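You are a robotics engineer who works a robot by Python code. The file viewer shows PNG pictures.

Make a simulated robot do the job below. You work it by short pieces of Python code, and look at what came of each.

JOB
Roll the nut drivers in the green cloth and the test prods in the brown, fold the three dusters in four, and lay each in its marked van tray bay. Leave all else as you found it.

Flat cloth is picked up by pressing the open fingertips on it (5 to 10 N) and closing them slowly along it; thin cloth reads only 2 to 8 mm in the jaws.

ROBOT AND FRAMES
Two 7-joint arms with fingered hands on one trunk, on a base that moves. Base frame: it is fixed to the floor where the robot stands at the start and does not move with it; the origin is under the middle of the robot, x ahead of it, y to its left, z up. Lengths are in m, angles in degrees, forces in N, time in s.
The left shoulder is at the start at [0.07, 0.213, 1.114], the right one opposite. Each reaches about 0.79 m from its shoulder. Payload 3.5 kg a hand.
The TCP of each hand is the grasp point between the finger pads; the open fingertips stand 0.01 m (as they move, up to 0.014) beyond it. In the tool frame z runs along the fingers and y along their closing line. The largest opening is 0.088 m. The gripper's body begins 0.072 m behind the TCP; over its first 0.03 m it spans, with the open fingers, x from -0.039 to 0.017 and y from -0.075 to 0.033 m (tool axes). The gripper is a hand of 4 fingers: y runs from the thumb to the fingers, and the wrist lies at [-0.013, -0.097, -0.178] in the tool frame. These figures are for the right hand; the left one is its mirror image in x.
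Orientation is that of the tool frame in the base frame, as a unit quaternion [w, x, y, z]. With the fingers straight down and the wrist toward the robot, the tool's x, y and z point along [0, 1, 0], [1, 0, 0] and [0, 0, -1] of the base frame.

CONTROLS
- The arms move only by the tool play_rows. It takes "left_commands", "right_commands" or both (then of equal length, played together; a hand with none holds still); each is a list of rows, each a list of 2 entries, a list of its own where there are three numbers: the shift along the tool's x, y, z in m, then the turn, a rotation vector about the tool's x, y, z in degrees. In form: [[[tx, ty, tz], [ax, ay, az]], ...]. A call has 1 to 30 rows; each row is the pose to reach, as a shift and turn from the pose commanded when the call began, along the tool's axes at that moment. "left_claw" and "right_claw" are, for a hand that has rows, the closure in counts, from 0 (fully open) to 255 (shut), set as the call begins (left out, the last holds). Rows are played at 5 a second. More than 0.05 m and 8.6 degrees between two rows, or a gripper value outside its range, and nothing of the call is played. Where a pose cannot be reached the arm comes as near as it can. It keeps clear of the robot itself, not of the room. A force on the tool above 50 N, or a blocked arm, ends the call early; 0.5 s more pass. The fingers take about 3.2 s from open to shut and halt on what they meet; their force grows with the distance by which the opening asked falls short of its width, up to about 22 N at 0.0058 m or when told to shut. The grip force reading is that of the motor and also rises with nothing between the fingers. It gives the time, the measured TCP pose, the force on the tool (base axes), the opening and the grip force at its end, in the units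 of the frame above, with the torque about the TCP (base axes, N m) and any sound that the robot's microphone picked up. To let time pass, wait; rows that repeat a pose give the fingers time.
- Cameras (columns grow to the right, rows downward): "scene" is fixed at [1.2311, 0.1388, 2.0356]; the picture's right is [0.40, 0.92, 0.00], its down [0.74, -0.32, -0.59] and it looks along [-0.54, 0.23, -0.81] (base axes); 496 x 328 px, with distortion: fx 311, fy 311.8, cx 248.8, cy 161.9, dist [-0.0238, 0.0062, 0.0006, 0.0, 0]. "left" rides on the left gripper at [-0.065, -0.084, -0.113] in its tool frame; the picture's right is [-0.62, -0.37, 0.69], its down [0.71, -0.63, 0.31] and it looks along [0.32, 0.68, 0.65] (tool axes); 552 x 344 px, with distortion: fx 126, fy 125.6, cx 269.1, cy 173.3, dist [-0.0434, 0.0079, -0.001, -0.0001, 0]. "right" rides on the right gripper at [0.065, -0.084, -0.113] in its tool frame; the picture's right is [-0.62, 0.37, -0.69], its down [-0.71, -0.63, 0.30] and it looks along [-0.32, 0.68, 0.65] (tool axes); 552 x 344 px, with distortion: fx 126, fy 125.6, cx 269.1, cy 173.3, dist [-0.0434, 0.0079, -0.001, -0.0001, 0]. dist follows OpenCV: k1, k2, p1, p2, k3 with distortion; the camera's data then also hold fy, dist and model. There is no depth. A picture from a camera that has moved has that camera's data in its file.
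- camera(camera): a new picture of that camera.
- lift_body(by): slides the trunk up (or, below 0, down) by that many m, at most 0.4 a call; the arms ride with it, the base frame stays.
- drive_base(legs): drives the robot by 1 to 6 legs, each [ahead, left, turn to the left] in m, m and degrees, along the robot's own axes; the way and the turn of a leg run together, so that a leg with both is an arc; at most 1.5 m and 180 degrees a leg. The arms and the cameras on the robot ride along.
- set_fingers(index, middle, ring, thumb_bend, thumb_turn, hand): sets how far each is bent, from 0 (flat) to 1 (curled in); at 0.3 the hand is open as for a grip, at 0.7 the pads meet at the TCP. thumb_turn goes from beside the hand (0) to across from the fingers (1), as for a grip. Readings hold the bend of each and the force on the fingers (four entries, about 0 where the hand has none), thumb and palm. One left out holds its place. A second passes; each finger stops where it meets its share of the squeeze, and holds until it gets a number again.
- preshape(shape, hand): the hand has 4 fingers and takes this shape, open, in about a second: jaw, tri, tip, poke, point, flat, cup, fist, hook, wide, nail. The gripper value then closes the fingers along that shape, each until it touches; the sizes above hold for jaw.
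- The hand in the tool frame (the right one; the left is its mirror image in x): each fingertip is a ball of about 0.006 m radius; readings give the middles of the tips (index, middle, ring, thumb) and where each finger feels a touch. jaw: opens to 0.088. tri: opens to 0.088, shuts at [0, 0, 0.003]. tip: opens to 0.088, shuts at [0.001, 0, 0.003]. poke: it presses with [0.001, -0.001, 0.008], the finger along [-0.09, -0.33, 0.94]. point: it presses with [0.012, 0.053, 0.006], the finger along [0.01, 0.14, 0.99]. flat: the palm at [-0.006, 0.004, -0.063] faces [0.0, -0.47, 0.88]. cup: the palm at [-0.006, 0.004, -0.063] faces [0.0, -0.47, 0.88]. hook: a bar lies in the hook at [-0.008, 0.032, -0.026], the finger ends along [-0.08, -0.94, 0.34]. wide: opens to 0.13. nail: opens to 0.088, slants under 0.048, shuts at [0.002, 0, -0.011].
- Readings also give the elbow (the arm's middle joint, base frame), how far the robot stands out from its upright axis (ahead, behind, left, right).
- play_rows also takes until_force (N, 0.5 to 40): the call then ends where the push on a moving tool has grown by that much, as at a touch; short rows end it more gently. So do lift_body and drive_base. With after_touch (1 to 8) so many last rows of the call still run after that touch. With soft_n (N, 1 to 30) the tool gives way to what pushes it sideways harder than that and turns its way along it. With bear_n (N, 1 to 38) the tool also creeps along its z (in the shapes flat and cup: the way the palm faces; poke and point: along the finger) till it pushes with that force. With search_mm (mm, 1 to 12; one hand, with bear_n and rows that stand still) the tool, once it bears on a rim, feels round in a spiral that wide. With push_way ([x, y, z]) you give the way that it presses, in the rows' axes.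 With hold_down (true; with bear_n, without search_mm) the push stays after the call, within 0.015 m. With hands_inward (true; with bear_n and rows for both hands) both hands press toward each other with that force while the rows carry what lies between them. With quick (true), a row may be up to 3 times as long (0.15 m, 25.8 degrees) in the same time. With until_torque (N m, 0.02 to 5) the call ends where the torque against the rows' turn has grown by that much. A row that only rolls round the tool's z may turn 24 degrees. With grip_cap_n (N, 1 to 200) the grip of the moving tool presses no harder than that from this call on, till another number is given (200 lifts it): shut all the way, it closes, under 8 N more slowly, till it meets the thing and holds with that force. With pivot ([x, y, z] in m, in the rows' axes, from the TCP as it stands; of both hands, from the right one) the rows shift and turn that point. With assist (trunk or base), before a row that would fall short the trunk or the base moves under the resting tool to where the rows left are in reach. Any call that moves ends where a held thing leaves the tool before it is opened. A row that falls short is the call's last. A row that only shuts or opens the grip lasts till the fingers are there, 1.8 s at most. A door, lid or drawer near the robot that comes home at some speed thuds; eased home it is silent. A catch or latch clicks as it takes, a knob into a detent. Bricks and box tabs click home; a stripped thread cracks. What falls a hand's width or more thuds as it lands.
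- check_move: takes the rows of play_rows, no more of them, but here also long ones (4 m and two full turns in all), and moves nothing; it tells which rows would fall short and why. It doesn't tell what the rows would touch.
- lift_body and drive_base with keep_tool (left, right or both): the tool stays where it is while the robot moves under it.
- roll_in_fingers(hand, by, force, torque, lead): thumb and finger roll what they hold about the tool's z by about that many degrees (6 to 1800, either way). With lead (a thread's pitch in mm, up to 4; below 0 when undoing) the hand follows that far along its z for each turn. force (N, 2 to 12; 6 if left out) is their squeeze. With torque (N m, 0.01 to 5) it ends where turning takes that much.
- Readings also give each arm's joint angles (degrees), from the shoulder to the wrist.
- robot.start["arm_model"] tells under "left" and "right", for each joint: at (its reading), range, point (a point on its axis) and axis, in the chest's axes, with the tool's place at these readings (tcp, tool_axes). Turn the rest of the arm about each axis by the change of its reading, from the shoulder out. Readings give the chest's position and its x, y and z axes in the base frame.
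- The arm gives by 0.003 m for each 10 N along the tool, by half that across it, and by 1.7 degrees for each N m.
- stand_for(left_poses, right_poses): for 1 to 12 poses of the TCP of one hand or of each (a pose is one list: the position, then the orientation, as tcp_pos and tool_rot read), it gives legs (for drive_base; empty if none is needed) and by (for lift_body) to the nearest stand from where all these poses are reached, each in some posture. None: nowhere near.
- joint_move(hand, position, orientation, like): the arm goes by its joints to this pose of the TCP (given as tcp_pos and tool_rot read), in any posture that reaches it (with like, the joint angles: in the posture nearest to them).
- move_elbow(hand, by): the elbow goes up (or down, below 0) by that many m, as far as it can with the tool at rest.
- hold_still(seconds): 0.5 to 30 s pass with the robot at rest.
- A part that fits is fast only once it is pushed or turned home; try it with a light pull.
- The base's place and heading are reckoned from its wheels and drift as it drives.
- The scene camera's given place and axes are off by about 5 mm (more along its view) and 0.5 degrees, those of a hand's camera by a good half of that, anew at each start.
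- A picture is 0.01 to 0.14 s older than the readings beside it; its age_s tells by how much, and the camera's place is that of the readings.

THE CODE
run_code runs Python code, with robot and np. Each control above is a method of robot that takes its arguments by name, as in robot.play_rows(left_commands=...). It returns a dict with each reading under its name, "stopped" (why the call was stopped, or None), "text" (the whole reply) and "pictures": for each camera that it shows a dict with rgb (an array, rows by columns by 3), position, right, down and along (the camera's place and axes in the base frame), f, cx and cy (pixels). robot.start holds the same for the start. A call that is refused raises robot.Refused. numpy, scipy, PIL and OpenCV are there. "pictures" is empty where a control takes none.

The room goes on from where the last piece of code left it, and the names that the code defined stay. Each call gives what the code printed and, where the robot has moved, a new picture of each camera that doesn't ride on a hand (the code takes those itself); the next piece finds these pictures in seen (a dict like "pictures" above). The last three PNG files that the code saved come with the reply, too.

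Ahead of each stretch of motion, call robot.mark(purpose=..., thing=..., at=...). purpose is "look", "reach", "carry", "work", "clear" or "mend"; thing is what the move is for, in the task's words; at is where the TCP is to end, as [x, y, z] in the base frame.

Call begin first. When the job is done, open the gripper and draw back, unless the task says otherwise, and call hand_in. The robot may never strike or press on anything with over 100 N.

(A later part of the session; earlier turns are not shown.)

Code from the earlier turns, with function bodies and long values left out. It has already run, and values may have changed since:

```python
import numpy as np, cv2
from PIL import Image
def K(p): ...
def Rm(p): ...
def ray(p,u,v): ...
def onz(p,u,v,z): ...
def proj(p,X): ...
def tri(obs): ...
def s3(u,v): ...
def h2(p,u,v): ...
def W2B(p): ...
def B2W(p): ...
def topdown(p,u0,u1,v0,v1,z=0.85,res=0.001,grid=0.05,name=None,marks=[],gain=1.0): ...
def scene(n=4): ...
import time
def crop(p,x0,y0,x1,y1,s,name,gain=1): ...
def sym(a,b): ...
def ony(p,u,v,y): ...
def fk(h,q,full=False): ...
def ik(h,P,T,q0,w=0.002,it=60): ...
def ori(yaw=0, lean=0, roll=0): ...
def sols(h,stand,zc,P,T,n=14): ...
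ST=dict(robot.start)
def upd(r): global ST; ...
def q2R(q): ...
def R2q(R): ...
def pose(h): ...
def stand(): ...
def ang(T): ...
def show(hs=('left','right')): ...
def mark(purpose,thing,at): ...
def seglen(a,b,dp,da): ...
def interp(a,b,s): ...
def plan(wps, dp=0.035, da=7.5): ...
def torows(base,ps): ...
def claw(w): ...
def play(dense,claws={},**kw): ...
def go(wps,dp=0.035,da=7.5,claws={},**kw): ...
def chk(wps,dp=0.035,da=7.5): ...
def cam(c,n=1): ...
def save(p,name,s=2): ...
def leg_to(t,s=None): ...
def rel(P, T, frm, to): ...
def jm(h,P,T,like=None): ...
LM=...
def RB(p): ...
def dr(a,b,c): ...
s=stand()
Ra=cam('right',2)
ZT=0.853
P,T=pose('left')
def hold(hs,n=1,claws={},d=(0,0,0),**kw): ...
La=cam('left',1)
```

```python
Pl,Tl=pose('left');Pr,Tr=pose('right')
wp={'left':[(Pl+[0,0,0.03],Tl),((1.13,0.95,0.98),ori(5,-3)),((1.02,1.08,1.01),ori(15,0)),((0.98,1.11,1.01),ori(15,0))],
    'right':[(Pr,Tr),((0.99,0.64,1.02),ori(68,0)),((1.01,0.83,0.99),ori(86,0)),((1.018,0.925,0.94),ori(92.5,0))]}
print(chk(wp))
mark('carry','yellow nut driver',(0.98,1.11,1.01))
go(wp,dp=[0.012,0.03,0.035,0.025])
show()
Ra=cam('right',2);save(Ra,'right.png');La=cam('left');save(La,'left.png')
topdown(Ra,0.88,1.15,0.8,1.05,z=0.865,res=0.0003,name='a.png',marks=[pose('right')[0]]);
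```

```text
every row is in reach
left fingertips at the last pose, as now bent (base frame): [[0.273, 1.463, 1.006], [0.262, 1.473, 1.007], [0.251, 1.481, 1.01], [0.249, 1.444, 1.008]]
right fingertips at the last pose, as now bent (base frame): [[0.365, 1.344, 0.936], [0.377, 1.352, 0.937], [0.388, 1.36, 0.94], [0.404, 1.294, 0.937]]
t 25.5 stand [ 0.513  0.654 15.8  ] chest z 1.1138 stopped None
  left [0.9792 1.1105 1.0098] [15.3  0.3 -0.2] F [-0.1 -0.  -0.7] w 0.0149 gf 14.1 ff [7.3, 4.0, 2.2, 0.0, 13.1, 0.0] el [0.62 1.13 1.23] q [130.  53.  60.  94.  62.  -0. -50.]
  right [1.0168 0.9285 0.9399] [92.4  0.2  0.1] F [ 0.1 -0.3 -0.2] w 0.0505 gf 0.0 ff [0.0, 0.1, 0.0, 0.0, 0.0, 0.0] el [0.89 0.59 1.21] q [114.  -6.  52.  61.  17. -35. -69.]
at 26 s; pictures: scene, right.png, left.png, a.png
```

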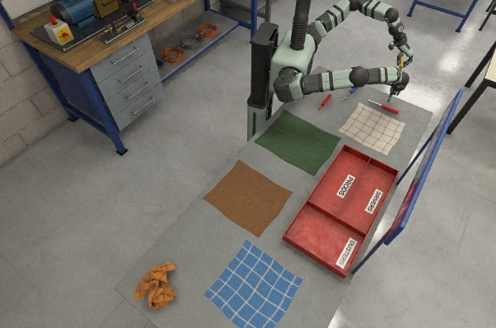

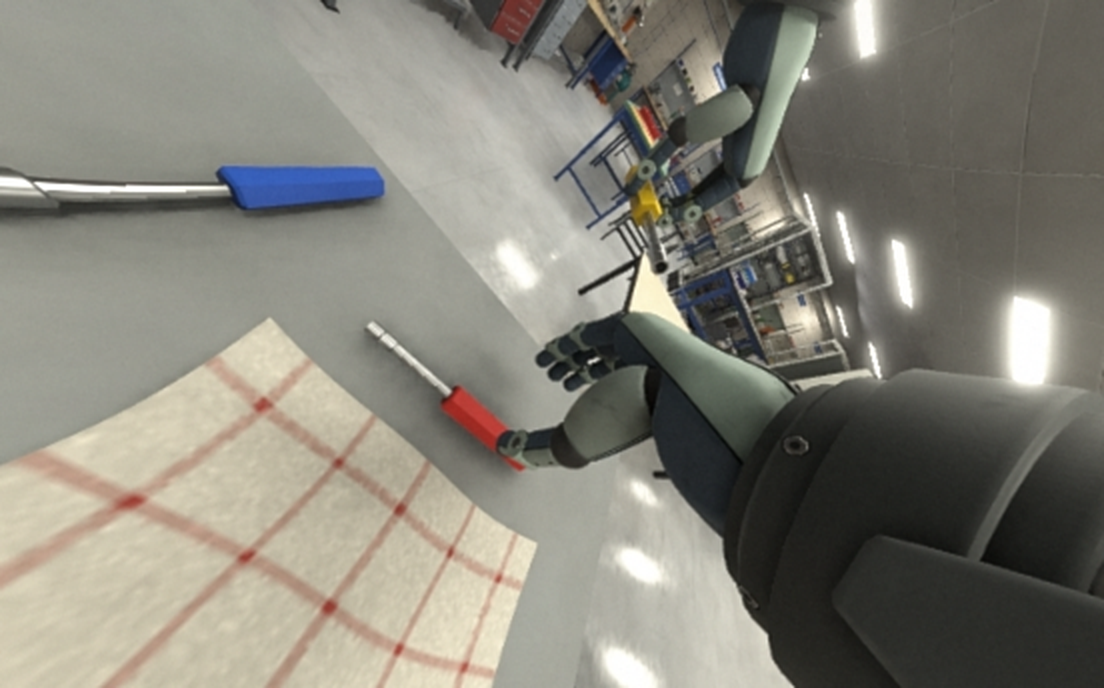

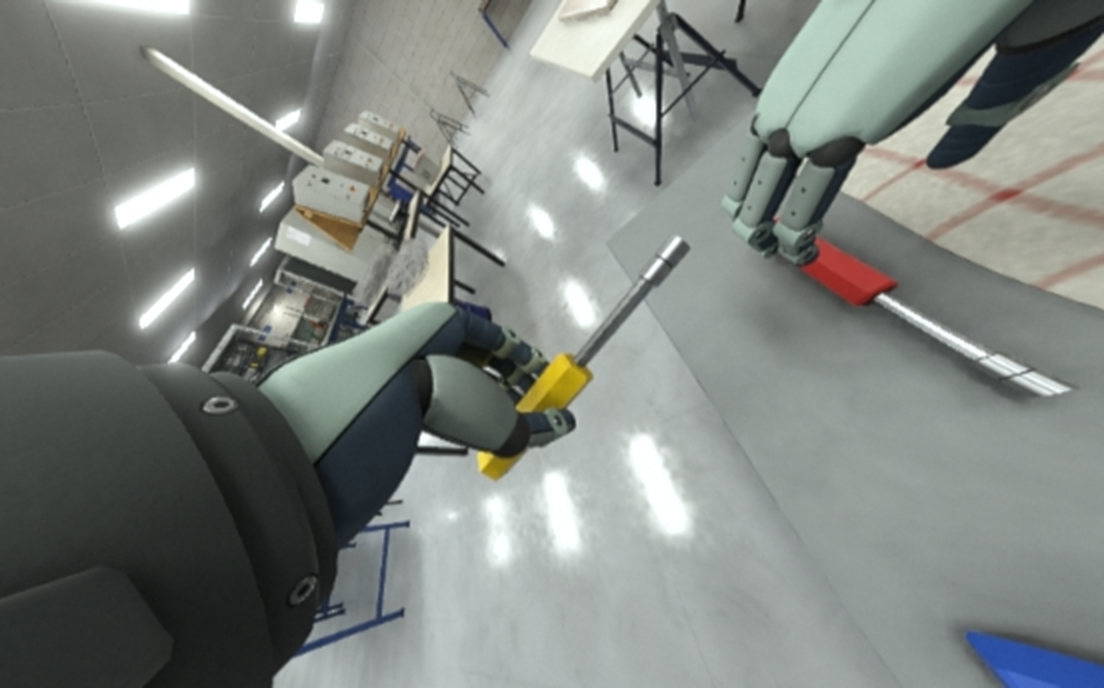

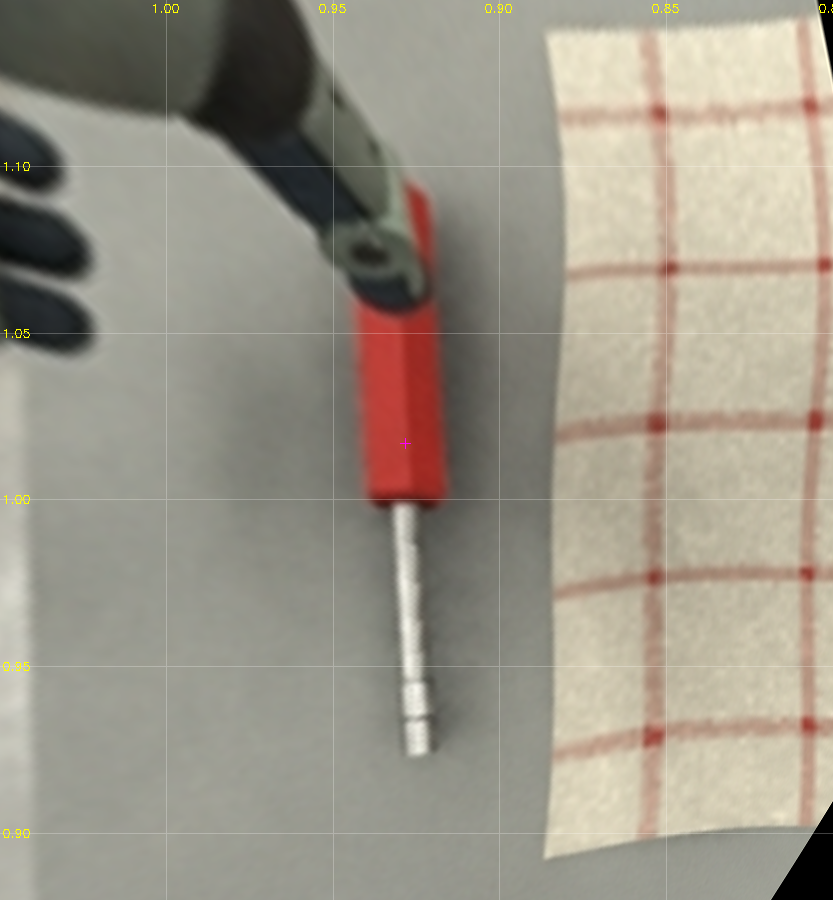

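```python
def touch(tg,f=2.5,dp=0.004):
    return go({h:[(np.array(P,float),T)] for h,(P,T) in tg.items()},dp=dp,until_force=f)
def shut(hs,cap=14,d=(0,0,0),n=5,**kw):
    return hold(hs,n,{h:255 for h in hs},d=d,grip_cap_n=cap,**kw)
T=ori(92.5,0)
mark('reach','red nut driver',(1.027,0.9295,0.865))
go({'right':[((1.027,0.9295,0.895),T),((1.027,0.9295,0.875),T)]},dp=[0.016,0.01],claws={'right':claw(0.045)})
touch({'right':((1.027,0.9295,0.857),T)}); show(['right'])
shut(['right'],d=(0,0,0.001),n=6); show(['right'])
if 0.012<ST['right_grip_width']<0.026:
    P,T=pose('right')
    mark('carry','red nut driver',(0.95,0.6,1.0))
    go({'right':[(P+[0,0,0.03],T),(P+[0,-0.01,0.09],T)]},dp=[0.012,0.025])
show(['right'])
Ra=cam('right');save(Ra,'right.png')
```

```text
t 28.8 stand [ 0.513  0.654 15.8  ] chest z 1.1138 stopped stopped in row 5 (right hand): the force on the tool changed by as much as was asked; the commanded pose now lies on the row's line, as far along as the tool got
  right [1.0273 0.929  0.8617] [92.4 -0.1 -0.1] F [ 0.3 -0.1  0.4] w 0.0455 gf 0.0 ff [0.4, 0.1, 0.0, 0.0, 0.1, 0.0] el [0.9  0.6  1.16] q [104.  -8.  47.  56.  13. -32. -72.]
t 31.3 stand [ 0.513  0.654 15.8  ] chest z 1.1138 stopped None
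  right [1.0279 0.9293 0.8626] [92.4  0.  -0.1] F [ 0.2 -0.1 -0.2] w 0.0162 gf 14.3 ff [7.7, 3.1, 2.4, 0.0, 12.7, 0.0] el [0.9  0.6  1.16] q [104.  -8.  47.  56.  13. -32. -72.]
t 32.9 stand [ 0.513  0.654 15.8  ] chest z 1.1138 stopped None
  right [1.0275 0.9189 0.9536] [92.4  0.1 -0.2] F [ 0.2 -0.1 -0.5] w 0.0158 gf 13.9 ff [7.4, 3.1, 2.6, 0.0, 12.3, 0.0] el [0.89 0.59 1.22] q [116.  -5.  49.  61.  15. -38. -68.]
at 33 s; pictures: scene, right.png
```

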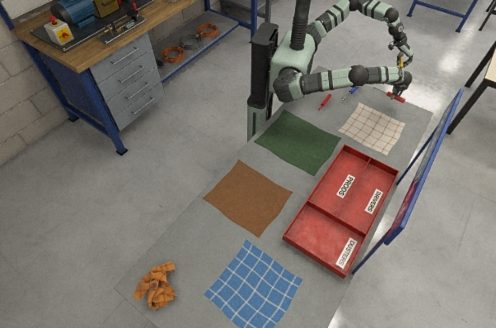

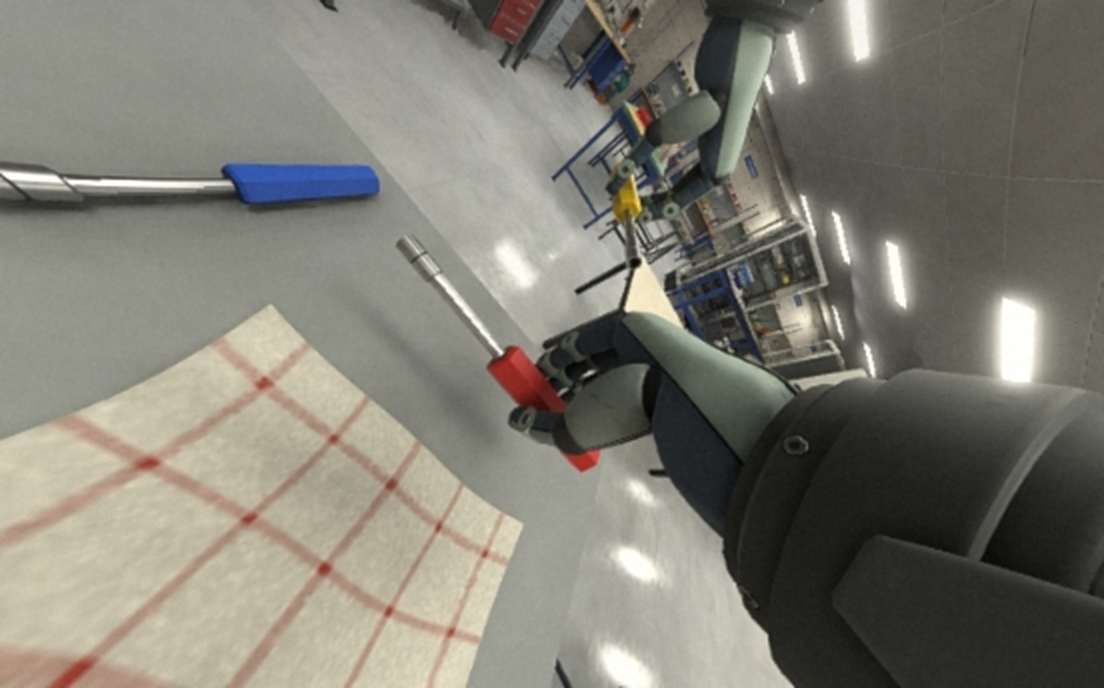

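```python
mark('carry','red and yellow nut drivers',(0.70,0.42,0.93))
upd(robot.lift_body(by=0.1))
G=(0.22,0.455,0)
upd(robot.drive_base(legs=[leg_to(G)]))
show()
Pl,Tl=pose('left');Pr,Tr=pose('right')
wp={'left':[((0.745,0.70,1.0),ori(0,0))],'right':[((0.70,0.42,0.94),ori(0,0))]}
print(chk(wp))
go(wp,dp=0.03,da=7)
show()
La=cam('left',2);Ra=cam('right',2)
topdown(La,0.5,1.0,0.2,0.9,z=ZT,res=0.0007,name='a.png',marks=LM.values());
topdown(Ra,0.5,1.0,0.1,0.8,z=ZT,res=0.0007,name='b.png',marks=LM.values());
```

```text
t 37.6 stand [0.217 0.452 0.6  ] chest z 1.2146 stopped None
  left [0.7853 0.7717 1.11  ] [ 0.2  0.1 -0.2] F [-0.1 -0.4 -0.8] w 0.0152 gf 13.6 ff [7.9, 3.7, 2.1, 0.0, 13.6, 0.1] el [0.44 0.89 1.33] q [130.  53.  60.  94.  62.  -0. -50.]
  right [0.7819 0.5739 1.0531] [77.3  0.  -0.2] F [ 0.3  0.1 -0.6] w 0.0168 gf 13.8 ff [7.5, 3.1, 2.5, 0.1, 12.6, 0.0] el [0.56 0.29 1.32] q [115.  -5.  51.  61.  17. -37. -69.]
every row is in reach
left fingertips at the last pose, as now bent (base frame): [[0.287, 0.987, 0.996], [0.28, 0.999, 0.997], [0.271, 1.01, 1.0], [0.258, 0.975, 0.997]]
right fingertips at the last pose, as now bent (base frame): [[0.387, 0.733, 0.937], [0.395, 0.721, 0.937], [0.404, 0.71, 0.94], [0.366, 0.714, 0.938]]
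t 40.3 stand [0.217 0.452 0.6  ] chest z 1.2151 stopped None
  left [0.7442 0.6999 0.9994] [0.1 0.2 0. ] F [ 0.2  0.1 -0.6] w 0.0152 gf 14.1 ff [7.9, 3.7, 2.2, 0.0, 13.8, 0.1] el [0.47 0.88 1.3 ] q [119.  51.  56. 113.  54.  19. -34.]
  right [0.6997 0.4198 0.9399] [0.1 0.1 0.1] F [ 0.3 -0.3 -0.7] w 0.0168 gf 14.3 ff [7.4, 2.9, 2.2, 0.0, 12.2, 0.0] el [0.56 0.24 1.33] q [116.   5.  52. 112.  57.  24.  15.]
at 40 s; pictures: scene, a.png, b.png
```

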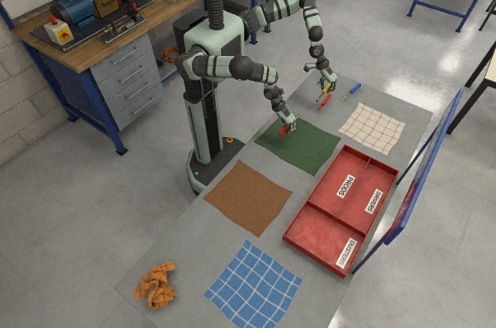

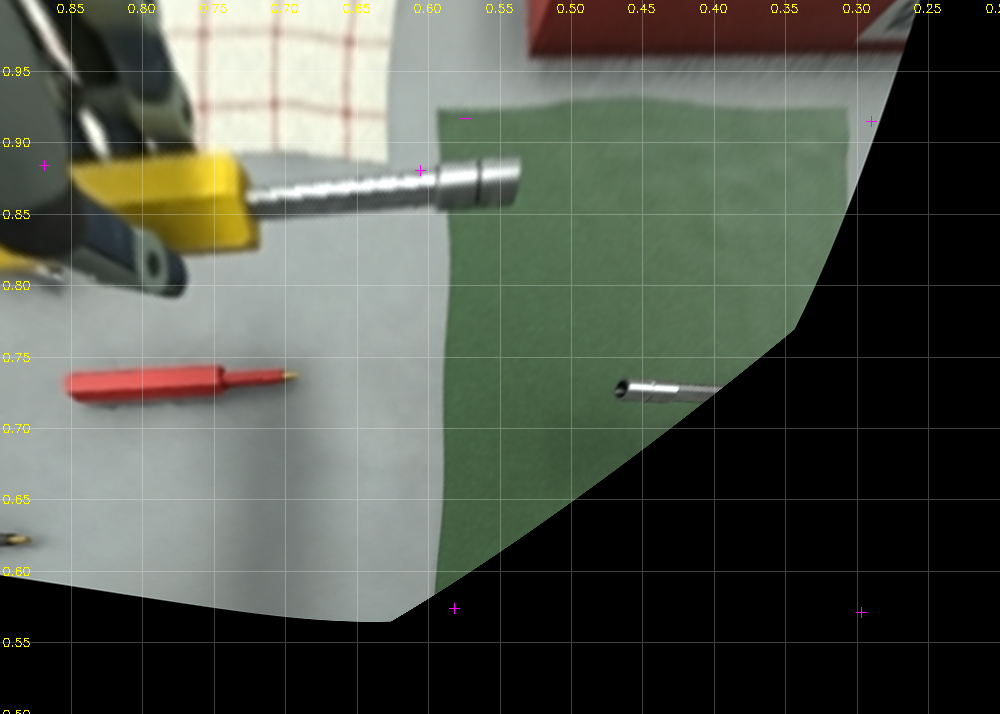

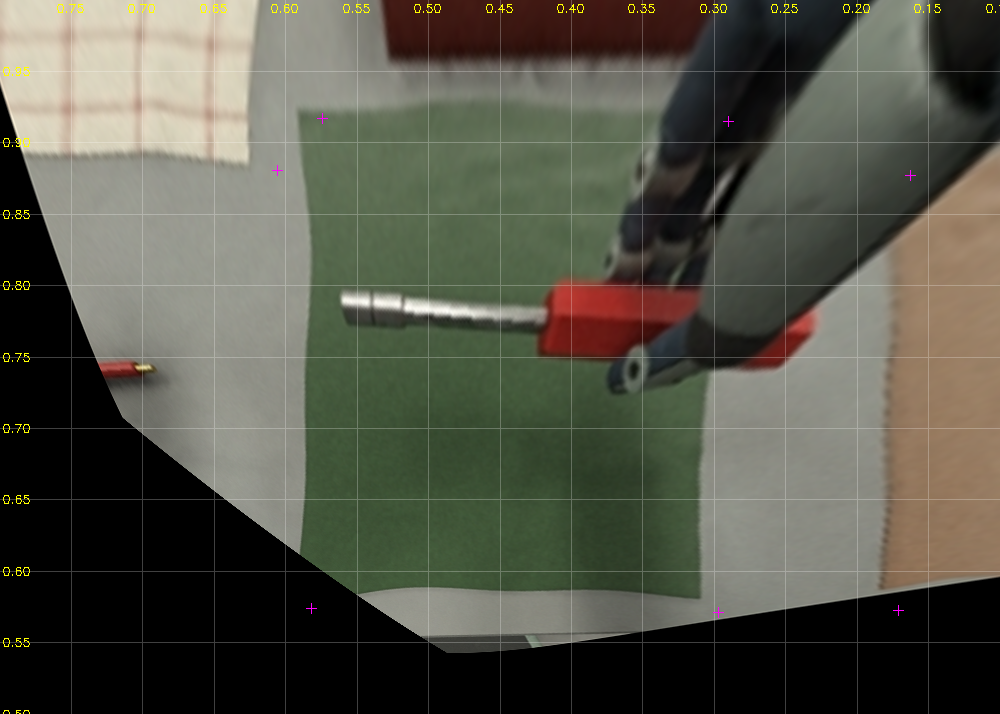

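```python
def lay(h,u,v,yaw,zt,thing,w=0.028,up=0.06):
    T=ori(yaw,0)
    mark('carry',thing,(u,v,zt))
    go({h:[((u,v,zt+0.035),T),((u,v,zt+0.012),T)]},dp=[0.03,0.012])
    touch({h:((u,v,zt-0.008),T)},f=2.0); show([h])
    P,T=pose(h)
    mark('clear',thing,P+[0,0,up])
    hold([h],2,{h:claw(w)},d=(0,0,0.001))
    go({h:[(P+[0,0,0.025],T)]},dp=0.0125); show([h])
lay('right',0.70,0.418,3,0.866,'red nut driver')
wp={'right':[((0.69,0.39,0.95),ori(0,0)),((0.66,0.25,0.97),ori(0,0))],'left':[((0.74,0.66,0.98),ori(-2,0)),((0.73,0.49,0.93),ori(-3.5,0))]}
mark('carry','yellow nut driver',(0.73,0.48,0.866))
go(wp,dp=0.035)
La=cam('left',2);Ra=cam('right',2)
topdown(La,0.55,0.85,0.25,0.65,z=0.865,res=0.0005,name='a.png');
topdown(Ra,0.55,0.85,0.25,0.65,z=0.865,res=0.0005,name='b.png');
topdown(La,0.65,0.8,0.35,0.6,z=0.932,res=0.0004,name='c.png',marks=[pose('left')[0]]);show()
```

```text
t 43.4 stand [0.217 0.452 0.6  ] chest z 1.2134 stopped stopped in row 6 (right hand): the force on the tool changed by as much as was asked; the commanded pose now lies on the row's line, as far along as the tool got
  right [0.7002 0.4185 0.8615] [ 3.2 -0.1  0.2] F [ 0.2 -0.3 -0.1] w 0.0162 gf 13.7 ff [8.0, 2.9, 1.6, 0.0, 12.0, 0.1] el [0.58 0.24 1.27] q [105.   3.  45. 106.  48.  34.   7.]
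t 45.4 stand [0.217 0.452 0.6  ] chest z 1.2135 stopped None
  right [0.6995 0.4184 0.8876] [ 3.2 -0.1  0.2] F [ 0.1 -0.2 -0.2] w 0.029 gf 0.0 ff [0.0, 0.1, 0.0, 0.1, 0.0, 0.1] el [0.58 0.24 1.29] q [109.   4.  47. 109.  50.  31.   8.]
t 47.6 stand [0.217 0.452 0.6  ] chest z 1.2137 stopped None
  left [0.73   0.4889 0.93  ] [-3.3 -0.1 -0.1] F [-0.1 -0.2 -0.6] w 0.0152 gf 14.4 ff [8.2, 3.4, 1.3, 0.0, 12.8, 0.1] el [0.57 0.71 1.28] q [105.  13.  62. 104.  59.  28.  -5.]
  right [0.6607 0.2488 0.9699] [-0.1 -0.  -0.3] F [ 0.5 -0.1 -0.1] w 0.029 gf 0.1 ff [0.1, 0.2, 0.0, 0.0, 0.1, 0.0] el [0.49 0.06 1.35] q [130.  41.  38. 134.  49.  31.  -9.]
at 48 s; pictures: scene, a.png, b.png, c.png
```

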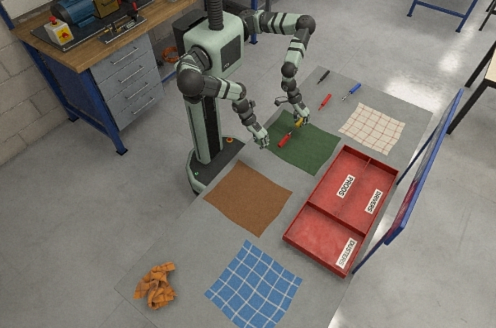

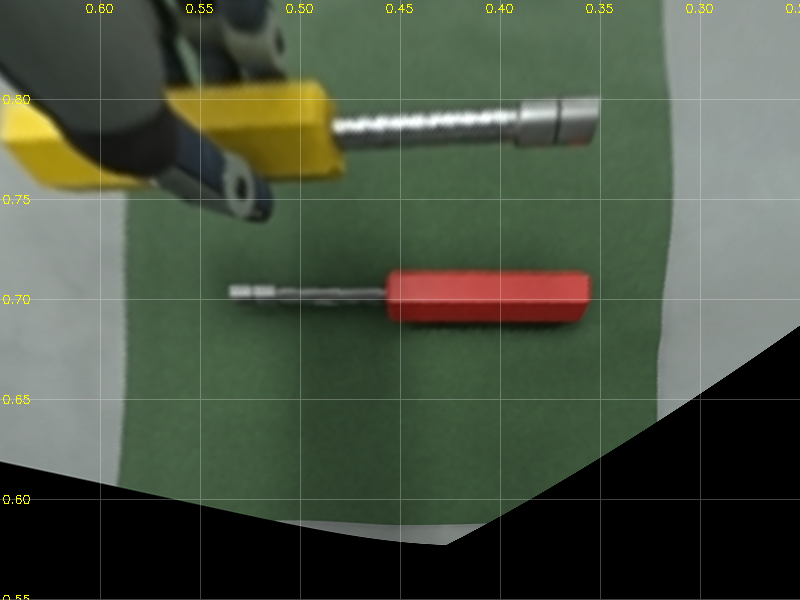

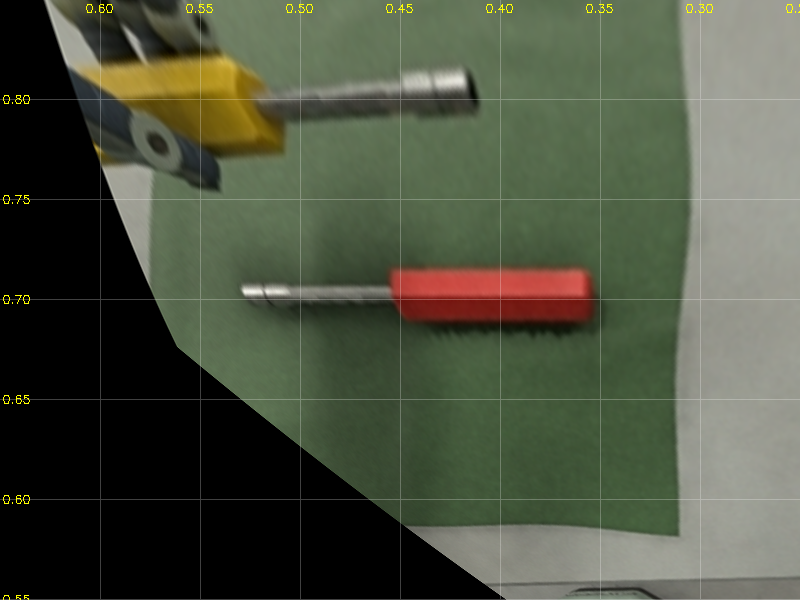

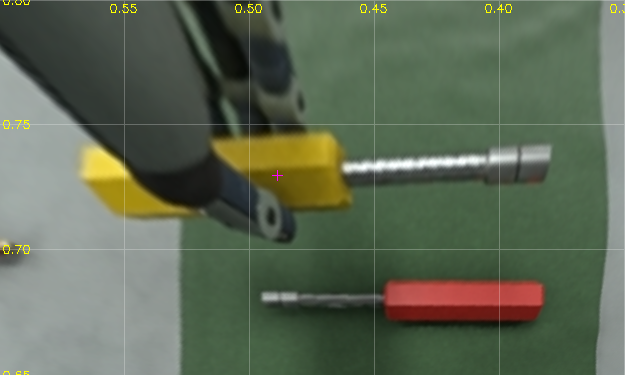

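```python
lay('left',0.731,0.484,-5,0.866,'yellow nut driver')
mark('reach','blue nut driver',(0.818,0.955,0.865))
wp={'left':[((0.735,0.52,0.94),ori(-5,0)),((0.79,0.85,0.96),ori(-7,0)),((0.81,0.95,0.935),ori(-7,0))]}
print(chk(wp))
go(wp,dp=[0.03,0.045,0.03],claws={'left':claw(0.028)})
La=cam('left',2);Ra=cam('right',2);show()
topdown(La,0.7,0.95,0.78,1.1,z=0.865,res=0.0004,name='a.png',marks=[pose('left')[0]]);
topdown(Ra,0.55,0.85,0.25,0.65,z=0.865,res=0.0005,name='b.png');
```

```text
t 51.1 stand [0.217 0.452 0.6  ] chest z 1.2143 stopped stopped in row 6 (left hand): the force on the tool changed by as much as was asked; the commanded pose now lies on the row's line, as far along as the tool got
  left [0.7313 0.4844 0.8633] [-5.2  0.1  0.1] F [ 0.4 -0.1  1.3] w 0.0162 gf 13.8 ff [8.5, 3.3, 3.3, 0.0, 13.3, 0.1] el [0.58 0.7  1.23] q [ 96.  11.  57.  98.  50.  34. -13.]
t 53.0 stand [0.217 0.452 0.6  ] chest z 1.2143 stopped None
  left [0.7313 0.4842 0.8893] [-5.2  0.1 -0.1] F [ 0.1 -0.1 -0.2] w 0.0267 gf 0.0 ff [0.0, 0.0, 0.0, 0.0, 0.1, 0.0] el [0.58 0.7  1.25] q [100.  12.  59. 100.  53.  32. -10.]
every row is in reach
left fingertips at the last pose, as now bent (base frame): [[0.218, 1.236, 0.932], [0.212, 1.249, 0.933], [0.206, 1.262, 0.936], [0.178, 1.224, 0.933]]
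t 57.1 stand [0.217 0.452 0.6  ] chest z 1.2145 stopped None
  left [0.8093 0.9513 0.9363] [-7.  -0.3  0.2] F [ 0.2 -0.1 -0.2] w 0.0267 gf 0.0 ff [0.0, 0.1, 0.0, 0.0, 0.0, 0.1] el [0.46 0.9  1.24] q [105.  57.  44.  59.  24. -21. -78.]
  right [0.6607 0.2498 0.9702] [-0.1 -0.  -0.3] F [ 0.3 -0.2  0.3] w 0.029 gf 0.1 ff [0.1, 0.0, 0.1, 0.1, 0.1, 0.0] el [0.49 0.06 1.35] q [130.  41.  38. 134.  49.  31.  -9.]
at 57 s; pictures: scene, a.png, b.png
```

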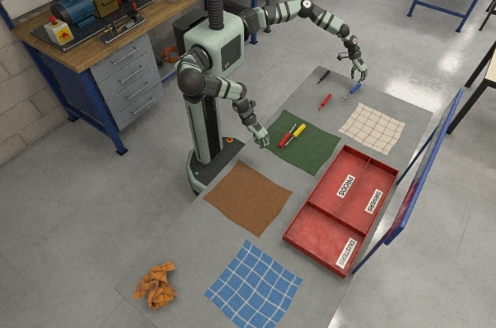

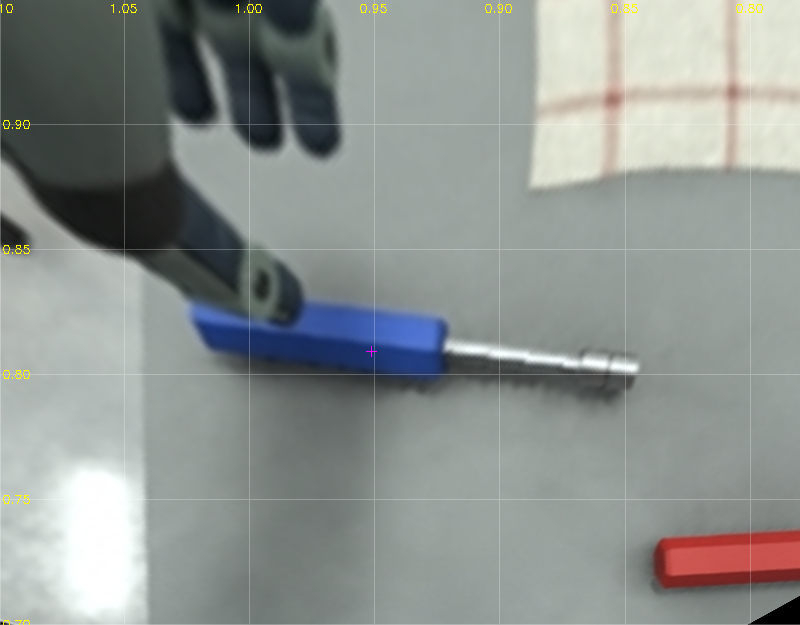

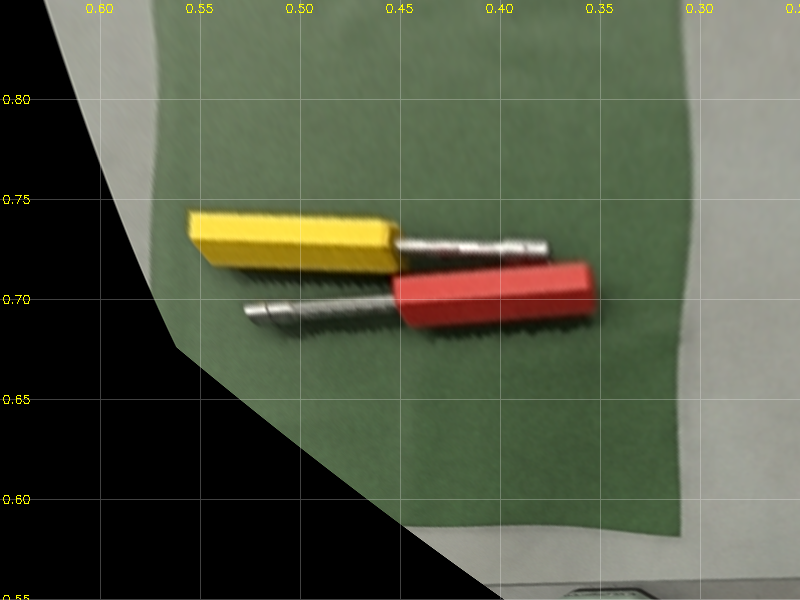

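```python
def pick(h,u,v,yaw,thing,w=0.045,cap=14,zt=0.863):
    T=ori(yaw,0)
    mark('reach',thing,(u,v,zt))
    go({h:[((u,v,zt+0.032),T),((u,v,zt+0.011),T)]},dp=[0.016,0.011],claws={h:claw(w)})
    touch({h:((u,v,zt-0.008),T)}); show([h])
    shut([h],cap=cap,d=(0,0,0.001),n=6); show([h])
    return ST[h+'_grip_width']
w=pick('left',0.813,0.949,-7,'blue nut driver')
if 0.011<w<0.026:
    P,T=pose('left')
    mark('carry','blue nut driver',(0.667,0.484,0.866))
    go({'left':[(P+[0,0,0.025],T),(P+[-0.01,-0.03,0.08],T),((0.69,0.56,0.95),ori(-2,0)),((0.667,0.487,0.92),ori(-2,0))]},dp=[0.0125,0.025,0.045,0.025])
La=cam('left',2);Ra=cam('right',2);show()
topdown(La,0.6,0.8,0.3,0.62,z=0.865,res=0.0004,name='a.png',marks=[pose('left')[0]]);
topdown(La,0.6,0.8,0.3,0.62,z=0.922,res=0.0004,name='b.png',marks=[pose('left')[0]]);
```

```text
t 60.2 stand [0.217 0.452 0.6  ] chest z 1.2145 stopped stopped in row 5 (left hand): the force on the tool changed by as much as was asked; the commanded pose now lies on the row's line, as far along as the tool got
  left [0.813  0.9482 0.8609] [-7.  0.  0.] F [ 0.3 -0.1  0.8] w 0.0439 gf 0.0 ff [0.0, 0.8, 0.0, 0.1, 0.0, 0.1] el [0.48 0.89 1.19] q [ 90.  52.  46.  50.  13. -22. -74.]
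t 61.8 stand [0.217 0.452 0.6  ] chest z 1.2145 stopped None
  left [0.8125 0.9489 0.8615] [-7.   0.1 -0.1] F [0.  0.  0.1] w 0.0172 gf 5.5 ff [1.3, 0.0, 0.0, 0.1, 1.1, 0.0] el [0.48 0.89 1.19] q [ 90.  52.  46.  50.  13. -22. -74.]
t 66.6 stand [0.217 0.452 0.6  ] chest z 1.2139 stopped None
  left [0.6679 0.4868 0.9203] [-2.2 -0.1  0.3] F [-0.2 -0.3 -1. ] w 0.0152 gf 14.3 ff [7.2, 3.1, 2.1, 0.0, 11.6, 0.0] el [0.57 0.68 1.29] q [108.   8.  58. 117.  65.  32.  14.]
  right [0.6606 0.2481 0.9696] [-0.1 -0.1 -0.1] F [ 0.  -0.1  0. ] w 0.029 gf 0.0 ff [0.0, 0.1, 0.0, 0.0, 0.0, 0.1] el [0.49 0.06 1.35] q [130.  41.  38. 134.  49.  31.  -9.]
at 67 s; pictures: scene, a.png, b.png
```

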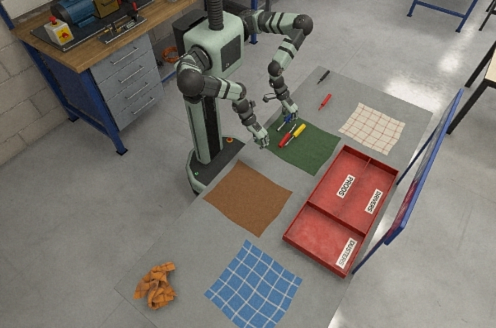

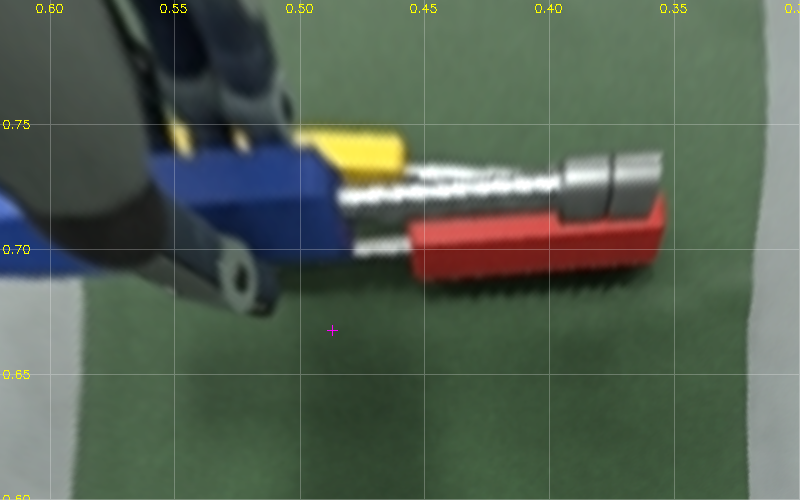

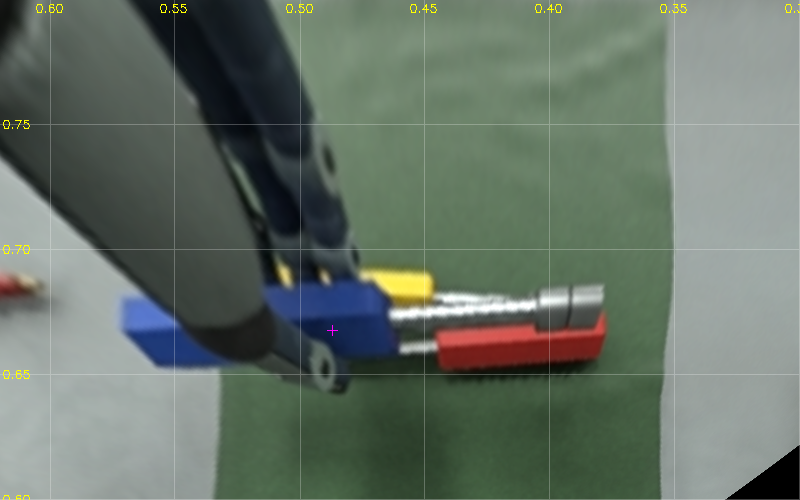

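```python
lay('left',0.667,0.483,-3,0.864,'blue nut driver')
VC=0.451
mark('reach','green cloth near edge',(0.611,VC+0.095,0.865))
wp={'left':[((0.655,0.50,0.915),ori(-2,0)),((0.612,VC+0.095,0.90),ori(0,0))],'right':[((0.645,0.28,0.95),ori(0,0)),((0.612,VC-0.095,0.90),ori(0,0))]}
print(chk(wp))
go(wp,dp=0.025,claws={'left':claw(0.032),'right':claw(0.032)})
La=cam('left',2);Ra=cam('right',2);show()
topdown(La,0.53,0.8,0.28,0.62,z=ZT+.001,res=0.0004,name='a.png',marks=[pose('left')[0],pose('right')[0]]);
topdown(Ra,0.53,0.8,0.28,0.62,z=ZT+.001,res=0.0004,name='b.png',marks=[pose('left')[0],pose('right')[0]]);
save(Ra,'right.png')
```

```text
t 69.3 stand [0.217 0.452 0.6  ] chest z 1.2143 stopped stopped in row 5 (left hand): the force on the tool changed by as much as was asked; the commanded pose now lies on the row's line, as far along as the tool got
  left [0.6671 0.483  0.8617] [-2.7 -0.1  0.1] F [0.2 0.1 0.2] w 0.0155 gf 14.4 ff [8.0, 2.9, 1.7, 0.0, 12.3, 0.0] el [0.58 0.67 1.25] q [ 99.   6.  53. 111.  59.  40.  10.]
t 71.4 stand [0.217 0.452 0.6  ] chest z 1.2143 stopped None
  left [0.6669 0.4828 0.8873] [-2.8 -0.2 -0.1] F [-0.1 -0.3 -0.2] w 0.0287 gf 0.1 ff [0.0, 0.0, 0.1, 0.1, 0.1, 0.0] el [0.58 0.67 1.27] q [103.   6.  55. 113.  62.  37.  12.]
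every row is in reach
left fingertips at the last pose, as now bent (base frame): [[0.259, 0.791, 0.897], [0.251, 0.803, 0.897], [0.245, 0.815, 0.9], [0.221, 0.774, 0.898]]
right fingertips at the last pose, as now bent (base frame): [[0.352, 0.638, 0.897], [0.359, 0.626, 0.897], [0.367, 0.615, 0.9], [0.319, 0.613, 0.898]]
t 73.8 stand [0.217 0.452 0.6  ] chest z 1.2151 stopped None
  left [0.6119 0.5464 0.8999] [-0.1  0.2  0.1] F [-0.1  0.1  0. ] w 0.0314 gf 0.1 ff [0.0, 0.1, 0.0, 0.0, 0.1, 0.0] el [0.57 0.7  1.28] q [107.  12.  52. 132.  71.  42.  29.]
  right [0.6129 0.3572 0.9005] [ 0.   0.1 -0.1] F [0.2 0.1 0.2] w 0.0323 gf 0.0 ff [0.0, 0.1, 0.0, 0.1, 0.0, 0.0] el [0.57 0.24 1.31] q [114.   5.  44. 133.  62.  41.  34.]
at 74 s; pictures: scene, a.png, b.png, right.png
```

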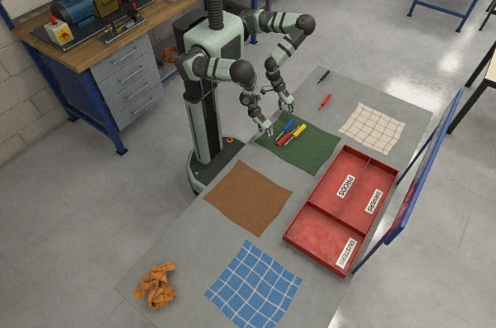

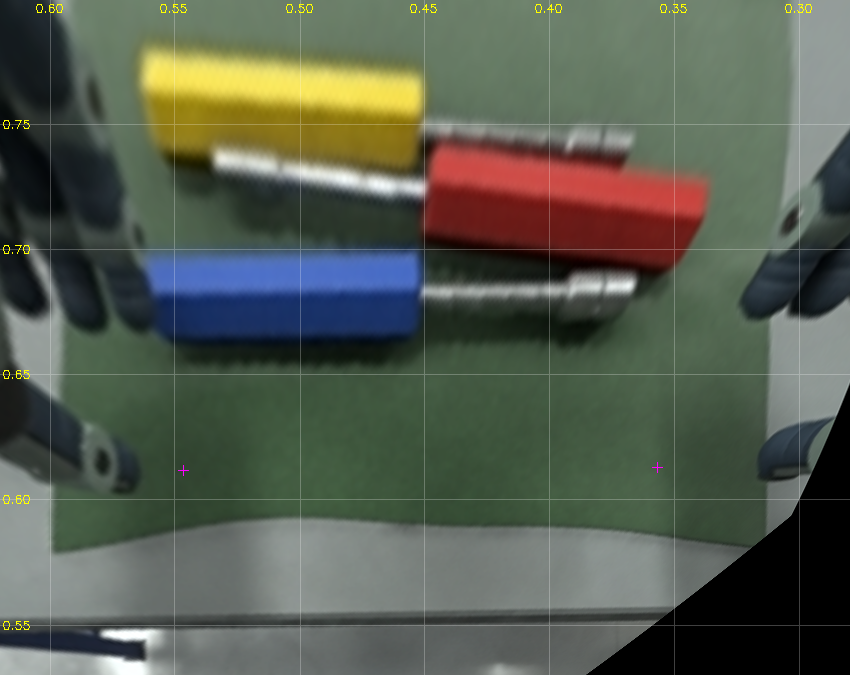

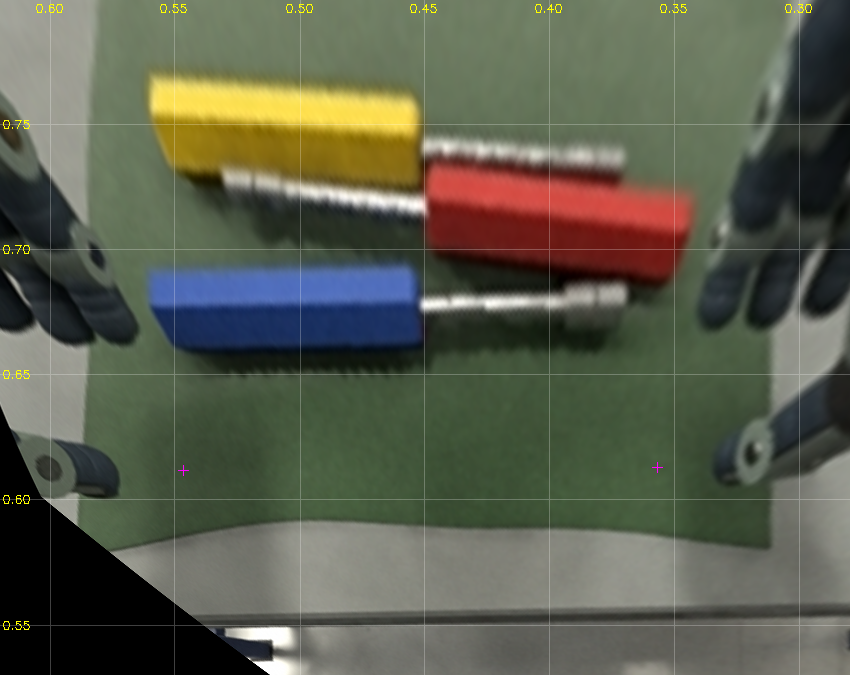

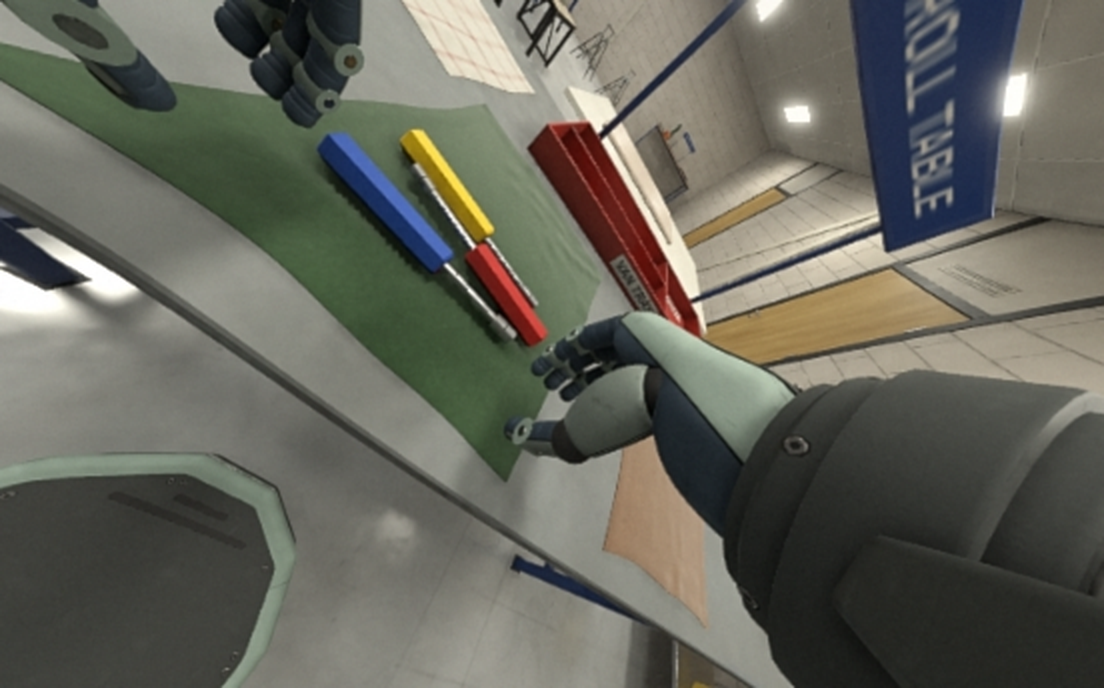

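```python
T=ori(0,0)
tg={'left':(0.615,VC+0.095),'right':(0.613,VC-0.095)}
go({h:[((*tg[h],0.875),T),((*tg[h],0.866),T)] for h in tg},dp=[0.0125,0.009])
r=hold(['left','right'],5,bear_n=7); print(r['text'][:600]); show()
print(ST['left_fingertips'],ST['right_fingertips'])
```

```text
time_s: 77.1
left_tcp_pos: [0.2425, 0.7858, 0.8613]
left_tool_rot: [-0.002, 0.492, 0.871, 0.001]
left_ft_force: [-0.7, 0.3, 7.1]
left_mean force: [0.14, 0.13, 4.38]
left_ft_torque: [0.01, 0.0, 0.01]
left_grip_width: 0.0327
left_grip_force: 0.0
left_shape: jaw
left_bend: [0.56, 0.56, 0.55, 0.54, 1.0]
left_finger forces: [0.0, 0.1, 0.0, 0.0, 0.0, 0.1]
left_fingertips: [[-0.0057, 0.022, 0.003], [0.009, 0.0224, 0.0031], [0.0231, 0.0222, 0.0005], [0.0004, -0.0232, 0.0022]]
left_joint angles: [100.4, 11.2, 48.8, 126.0, 65.8, 48.0, 23.1]
left_elbow: [0.1281, 0.9002, 1.249]
right_tcp_pos: [0.3381, 0.6
t 77.1 stand [0.217 0.452 0.6  ] chest z 1.215 stopped None
  left [0.6154 0.5455 0.8613] [-0.2  0.   0.3] F [-0.4  0.6  7.1] w 0.0327 gf 0.0 ff [0.0, 0.1, 0.0, 0.0, 0.0, 0.1] el [0.58 0.7  1.25] q [100.  11.  49. 126.  66.  48.  23.]
  right [0.6125 0.3566 0.8608] [0. 0. 0.] F [-0.  -0.2  8.7] w 0.0327 gf 0.1 ff [0.0, 0.0, 0.0, 0.0, 0.0, 0.0] el [0.58 0.24 1.27] q [106.   4.  41. 128.  59.  47.  30.]
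[[-0.0057, 0.022, 0.003], [0.009, 0.0224, 0.0031], [0.0231, 0.0222, 0.0005], [0.0004, -0.0232, 0.0022]] [[0.0054, 0.0223, 0.0034], [-0.009, 0.0227, 0.0032], [-0.0232, 0.0228, 0.0001], [0.0001, -0.0214, 0.0015]]
at 77 s; pictures: scene
```

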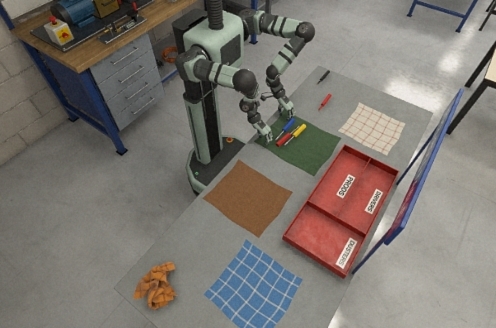

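```python
t0=time.time()
B=['left','right']
r=hold(B,8,{h:255 for h in B},bear_n=7,grip_cap_n=20); show(); print(time.time()-t0)
print(ST['left_fingertips'],ST['right_fingertips'])
def both(s=2):
    global La,Ra
    La=cam('left',2);Ra=cam('right',2)
    def up(p,h):
        # turn the picture so that the tool's z points down
        return Image.fromarray(p['rgb']).resize((552*s,344*s),Image.LANCZOS)
    a=up(La,'l');b=up(Ra,'r'); a.save('left.png'); b.save('right.png')
def view(p,target,fov=60,size=(900,600),name=None,gain=1.0):
    # re-aim a hand picture at a point, upright
    o=p['position']; f=W2B(target)-o; f/=np.linalg.norm(f)
    r=np.cross(f,[0,0,1.]); r/=np.linalg.norm(r); d=np.cross(f,r)
    F=size[0]/2/np.tan(np.radians(fov/2))
    X,Y=np.meshgrid((np.arange(size[0])-size[0]/2)/F,(np.arange(size[1])-size[1]/2)/F)
    D=f+X.reshape(-1,1)*r+Y.reshape(-1,1)*d
    c=D@Rm(p).T; px=proj(p,o+D); px[(c[:,2]<=0.01)|(np.hypot(c[:,0],c[:,1])>3.4*np.abs(c[:,2]))]=-100
    px=np.nan_to_num(px,nan=-100).astype(np.float32)
    im=cv2.remap(np.ascontiguousarray(p['rgb']),px[:,0].reshape(size[1],size[0]),px[:,1].reshape(size[1],size[0]),cv2.INTER_CUBIC)
    im=np.clip(255*(im/255.)**(1/gain),0,255).astype(np.uint8)
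    if name: Image.fromarray(im).save(name)
    return im
def look(target,fov=100,gain=1.25,n=3):
    global La,Ra
    La=cam('left',n);Ra=cam('right',n)
    view(La,target,fov,(1000,640),'left.png',gain);view(Ra,target,fov,(1000,640),'right.png',gain)
look((0.63,VC,0.86))
```

```text
t 80.5 stand [0.217 0.452 0.6  ] chest z 1.215 stopped None
  left [0.6153 0.5453 0.8617] [-0.2  0.1  0.2] F [-0.   0.1  6.8] w 0.0 gf 20.0 ff [0.0, 0.0, 0.0, 0.1, 0.0, 0.1] el [0.58 0.7  1.25] q [100.  11.  49. 126.  66.  48.  23.]
  right [0.6129 0.3567 0.8609] [ 0.  -0.1 -0.1] F [ 0.2 -0.7  6.7] w 0.0 gf 20.6 ff [0.0, 0.0, 0.0, 0.1, 0.0, 0.0] el [0.58 0.24 1.27] q [106.   4.  41. 128.  60.  46.  31.]
17.510003805160522
[[-0.0062, 0.0021, 0.0044], [0.0053, 0.0013, 0.0039], [0.022, -0.0011, -0.0001], [-0.0017, -0.0064, 0.0035]] [[0.0045, 0.0021, 0.0031], [-0.0071, 0.0015, 0.0032], [-0.0238, -0.0002, 0.0005], [0.0, -0.0038, 0.0014]]
at 81 s; pictures: scene, left.png, right.png
```

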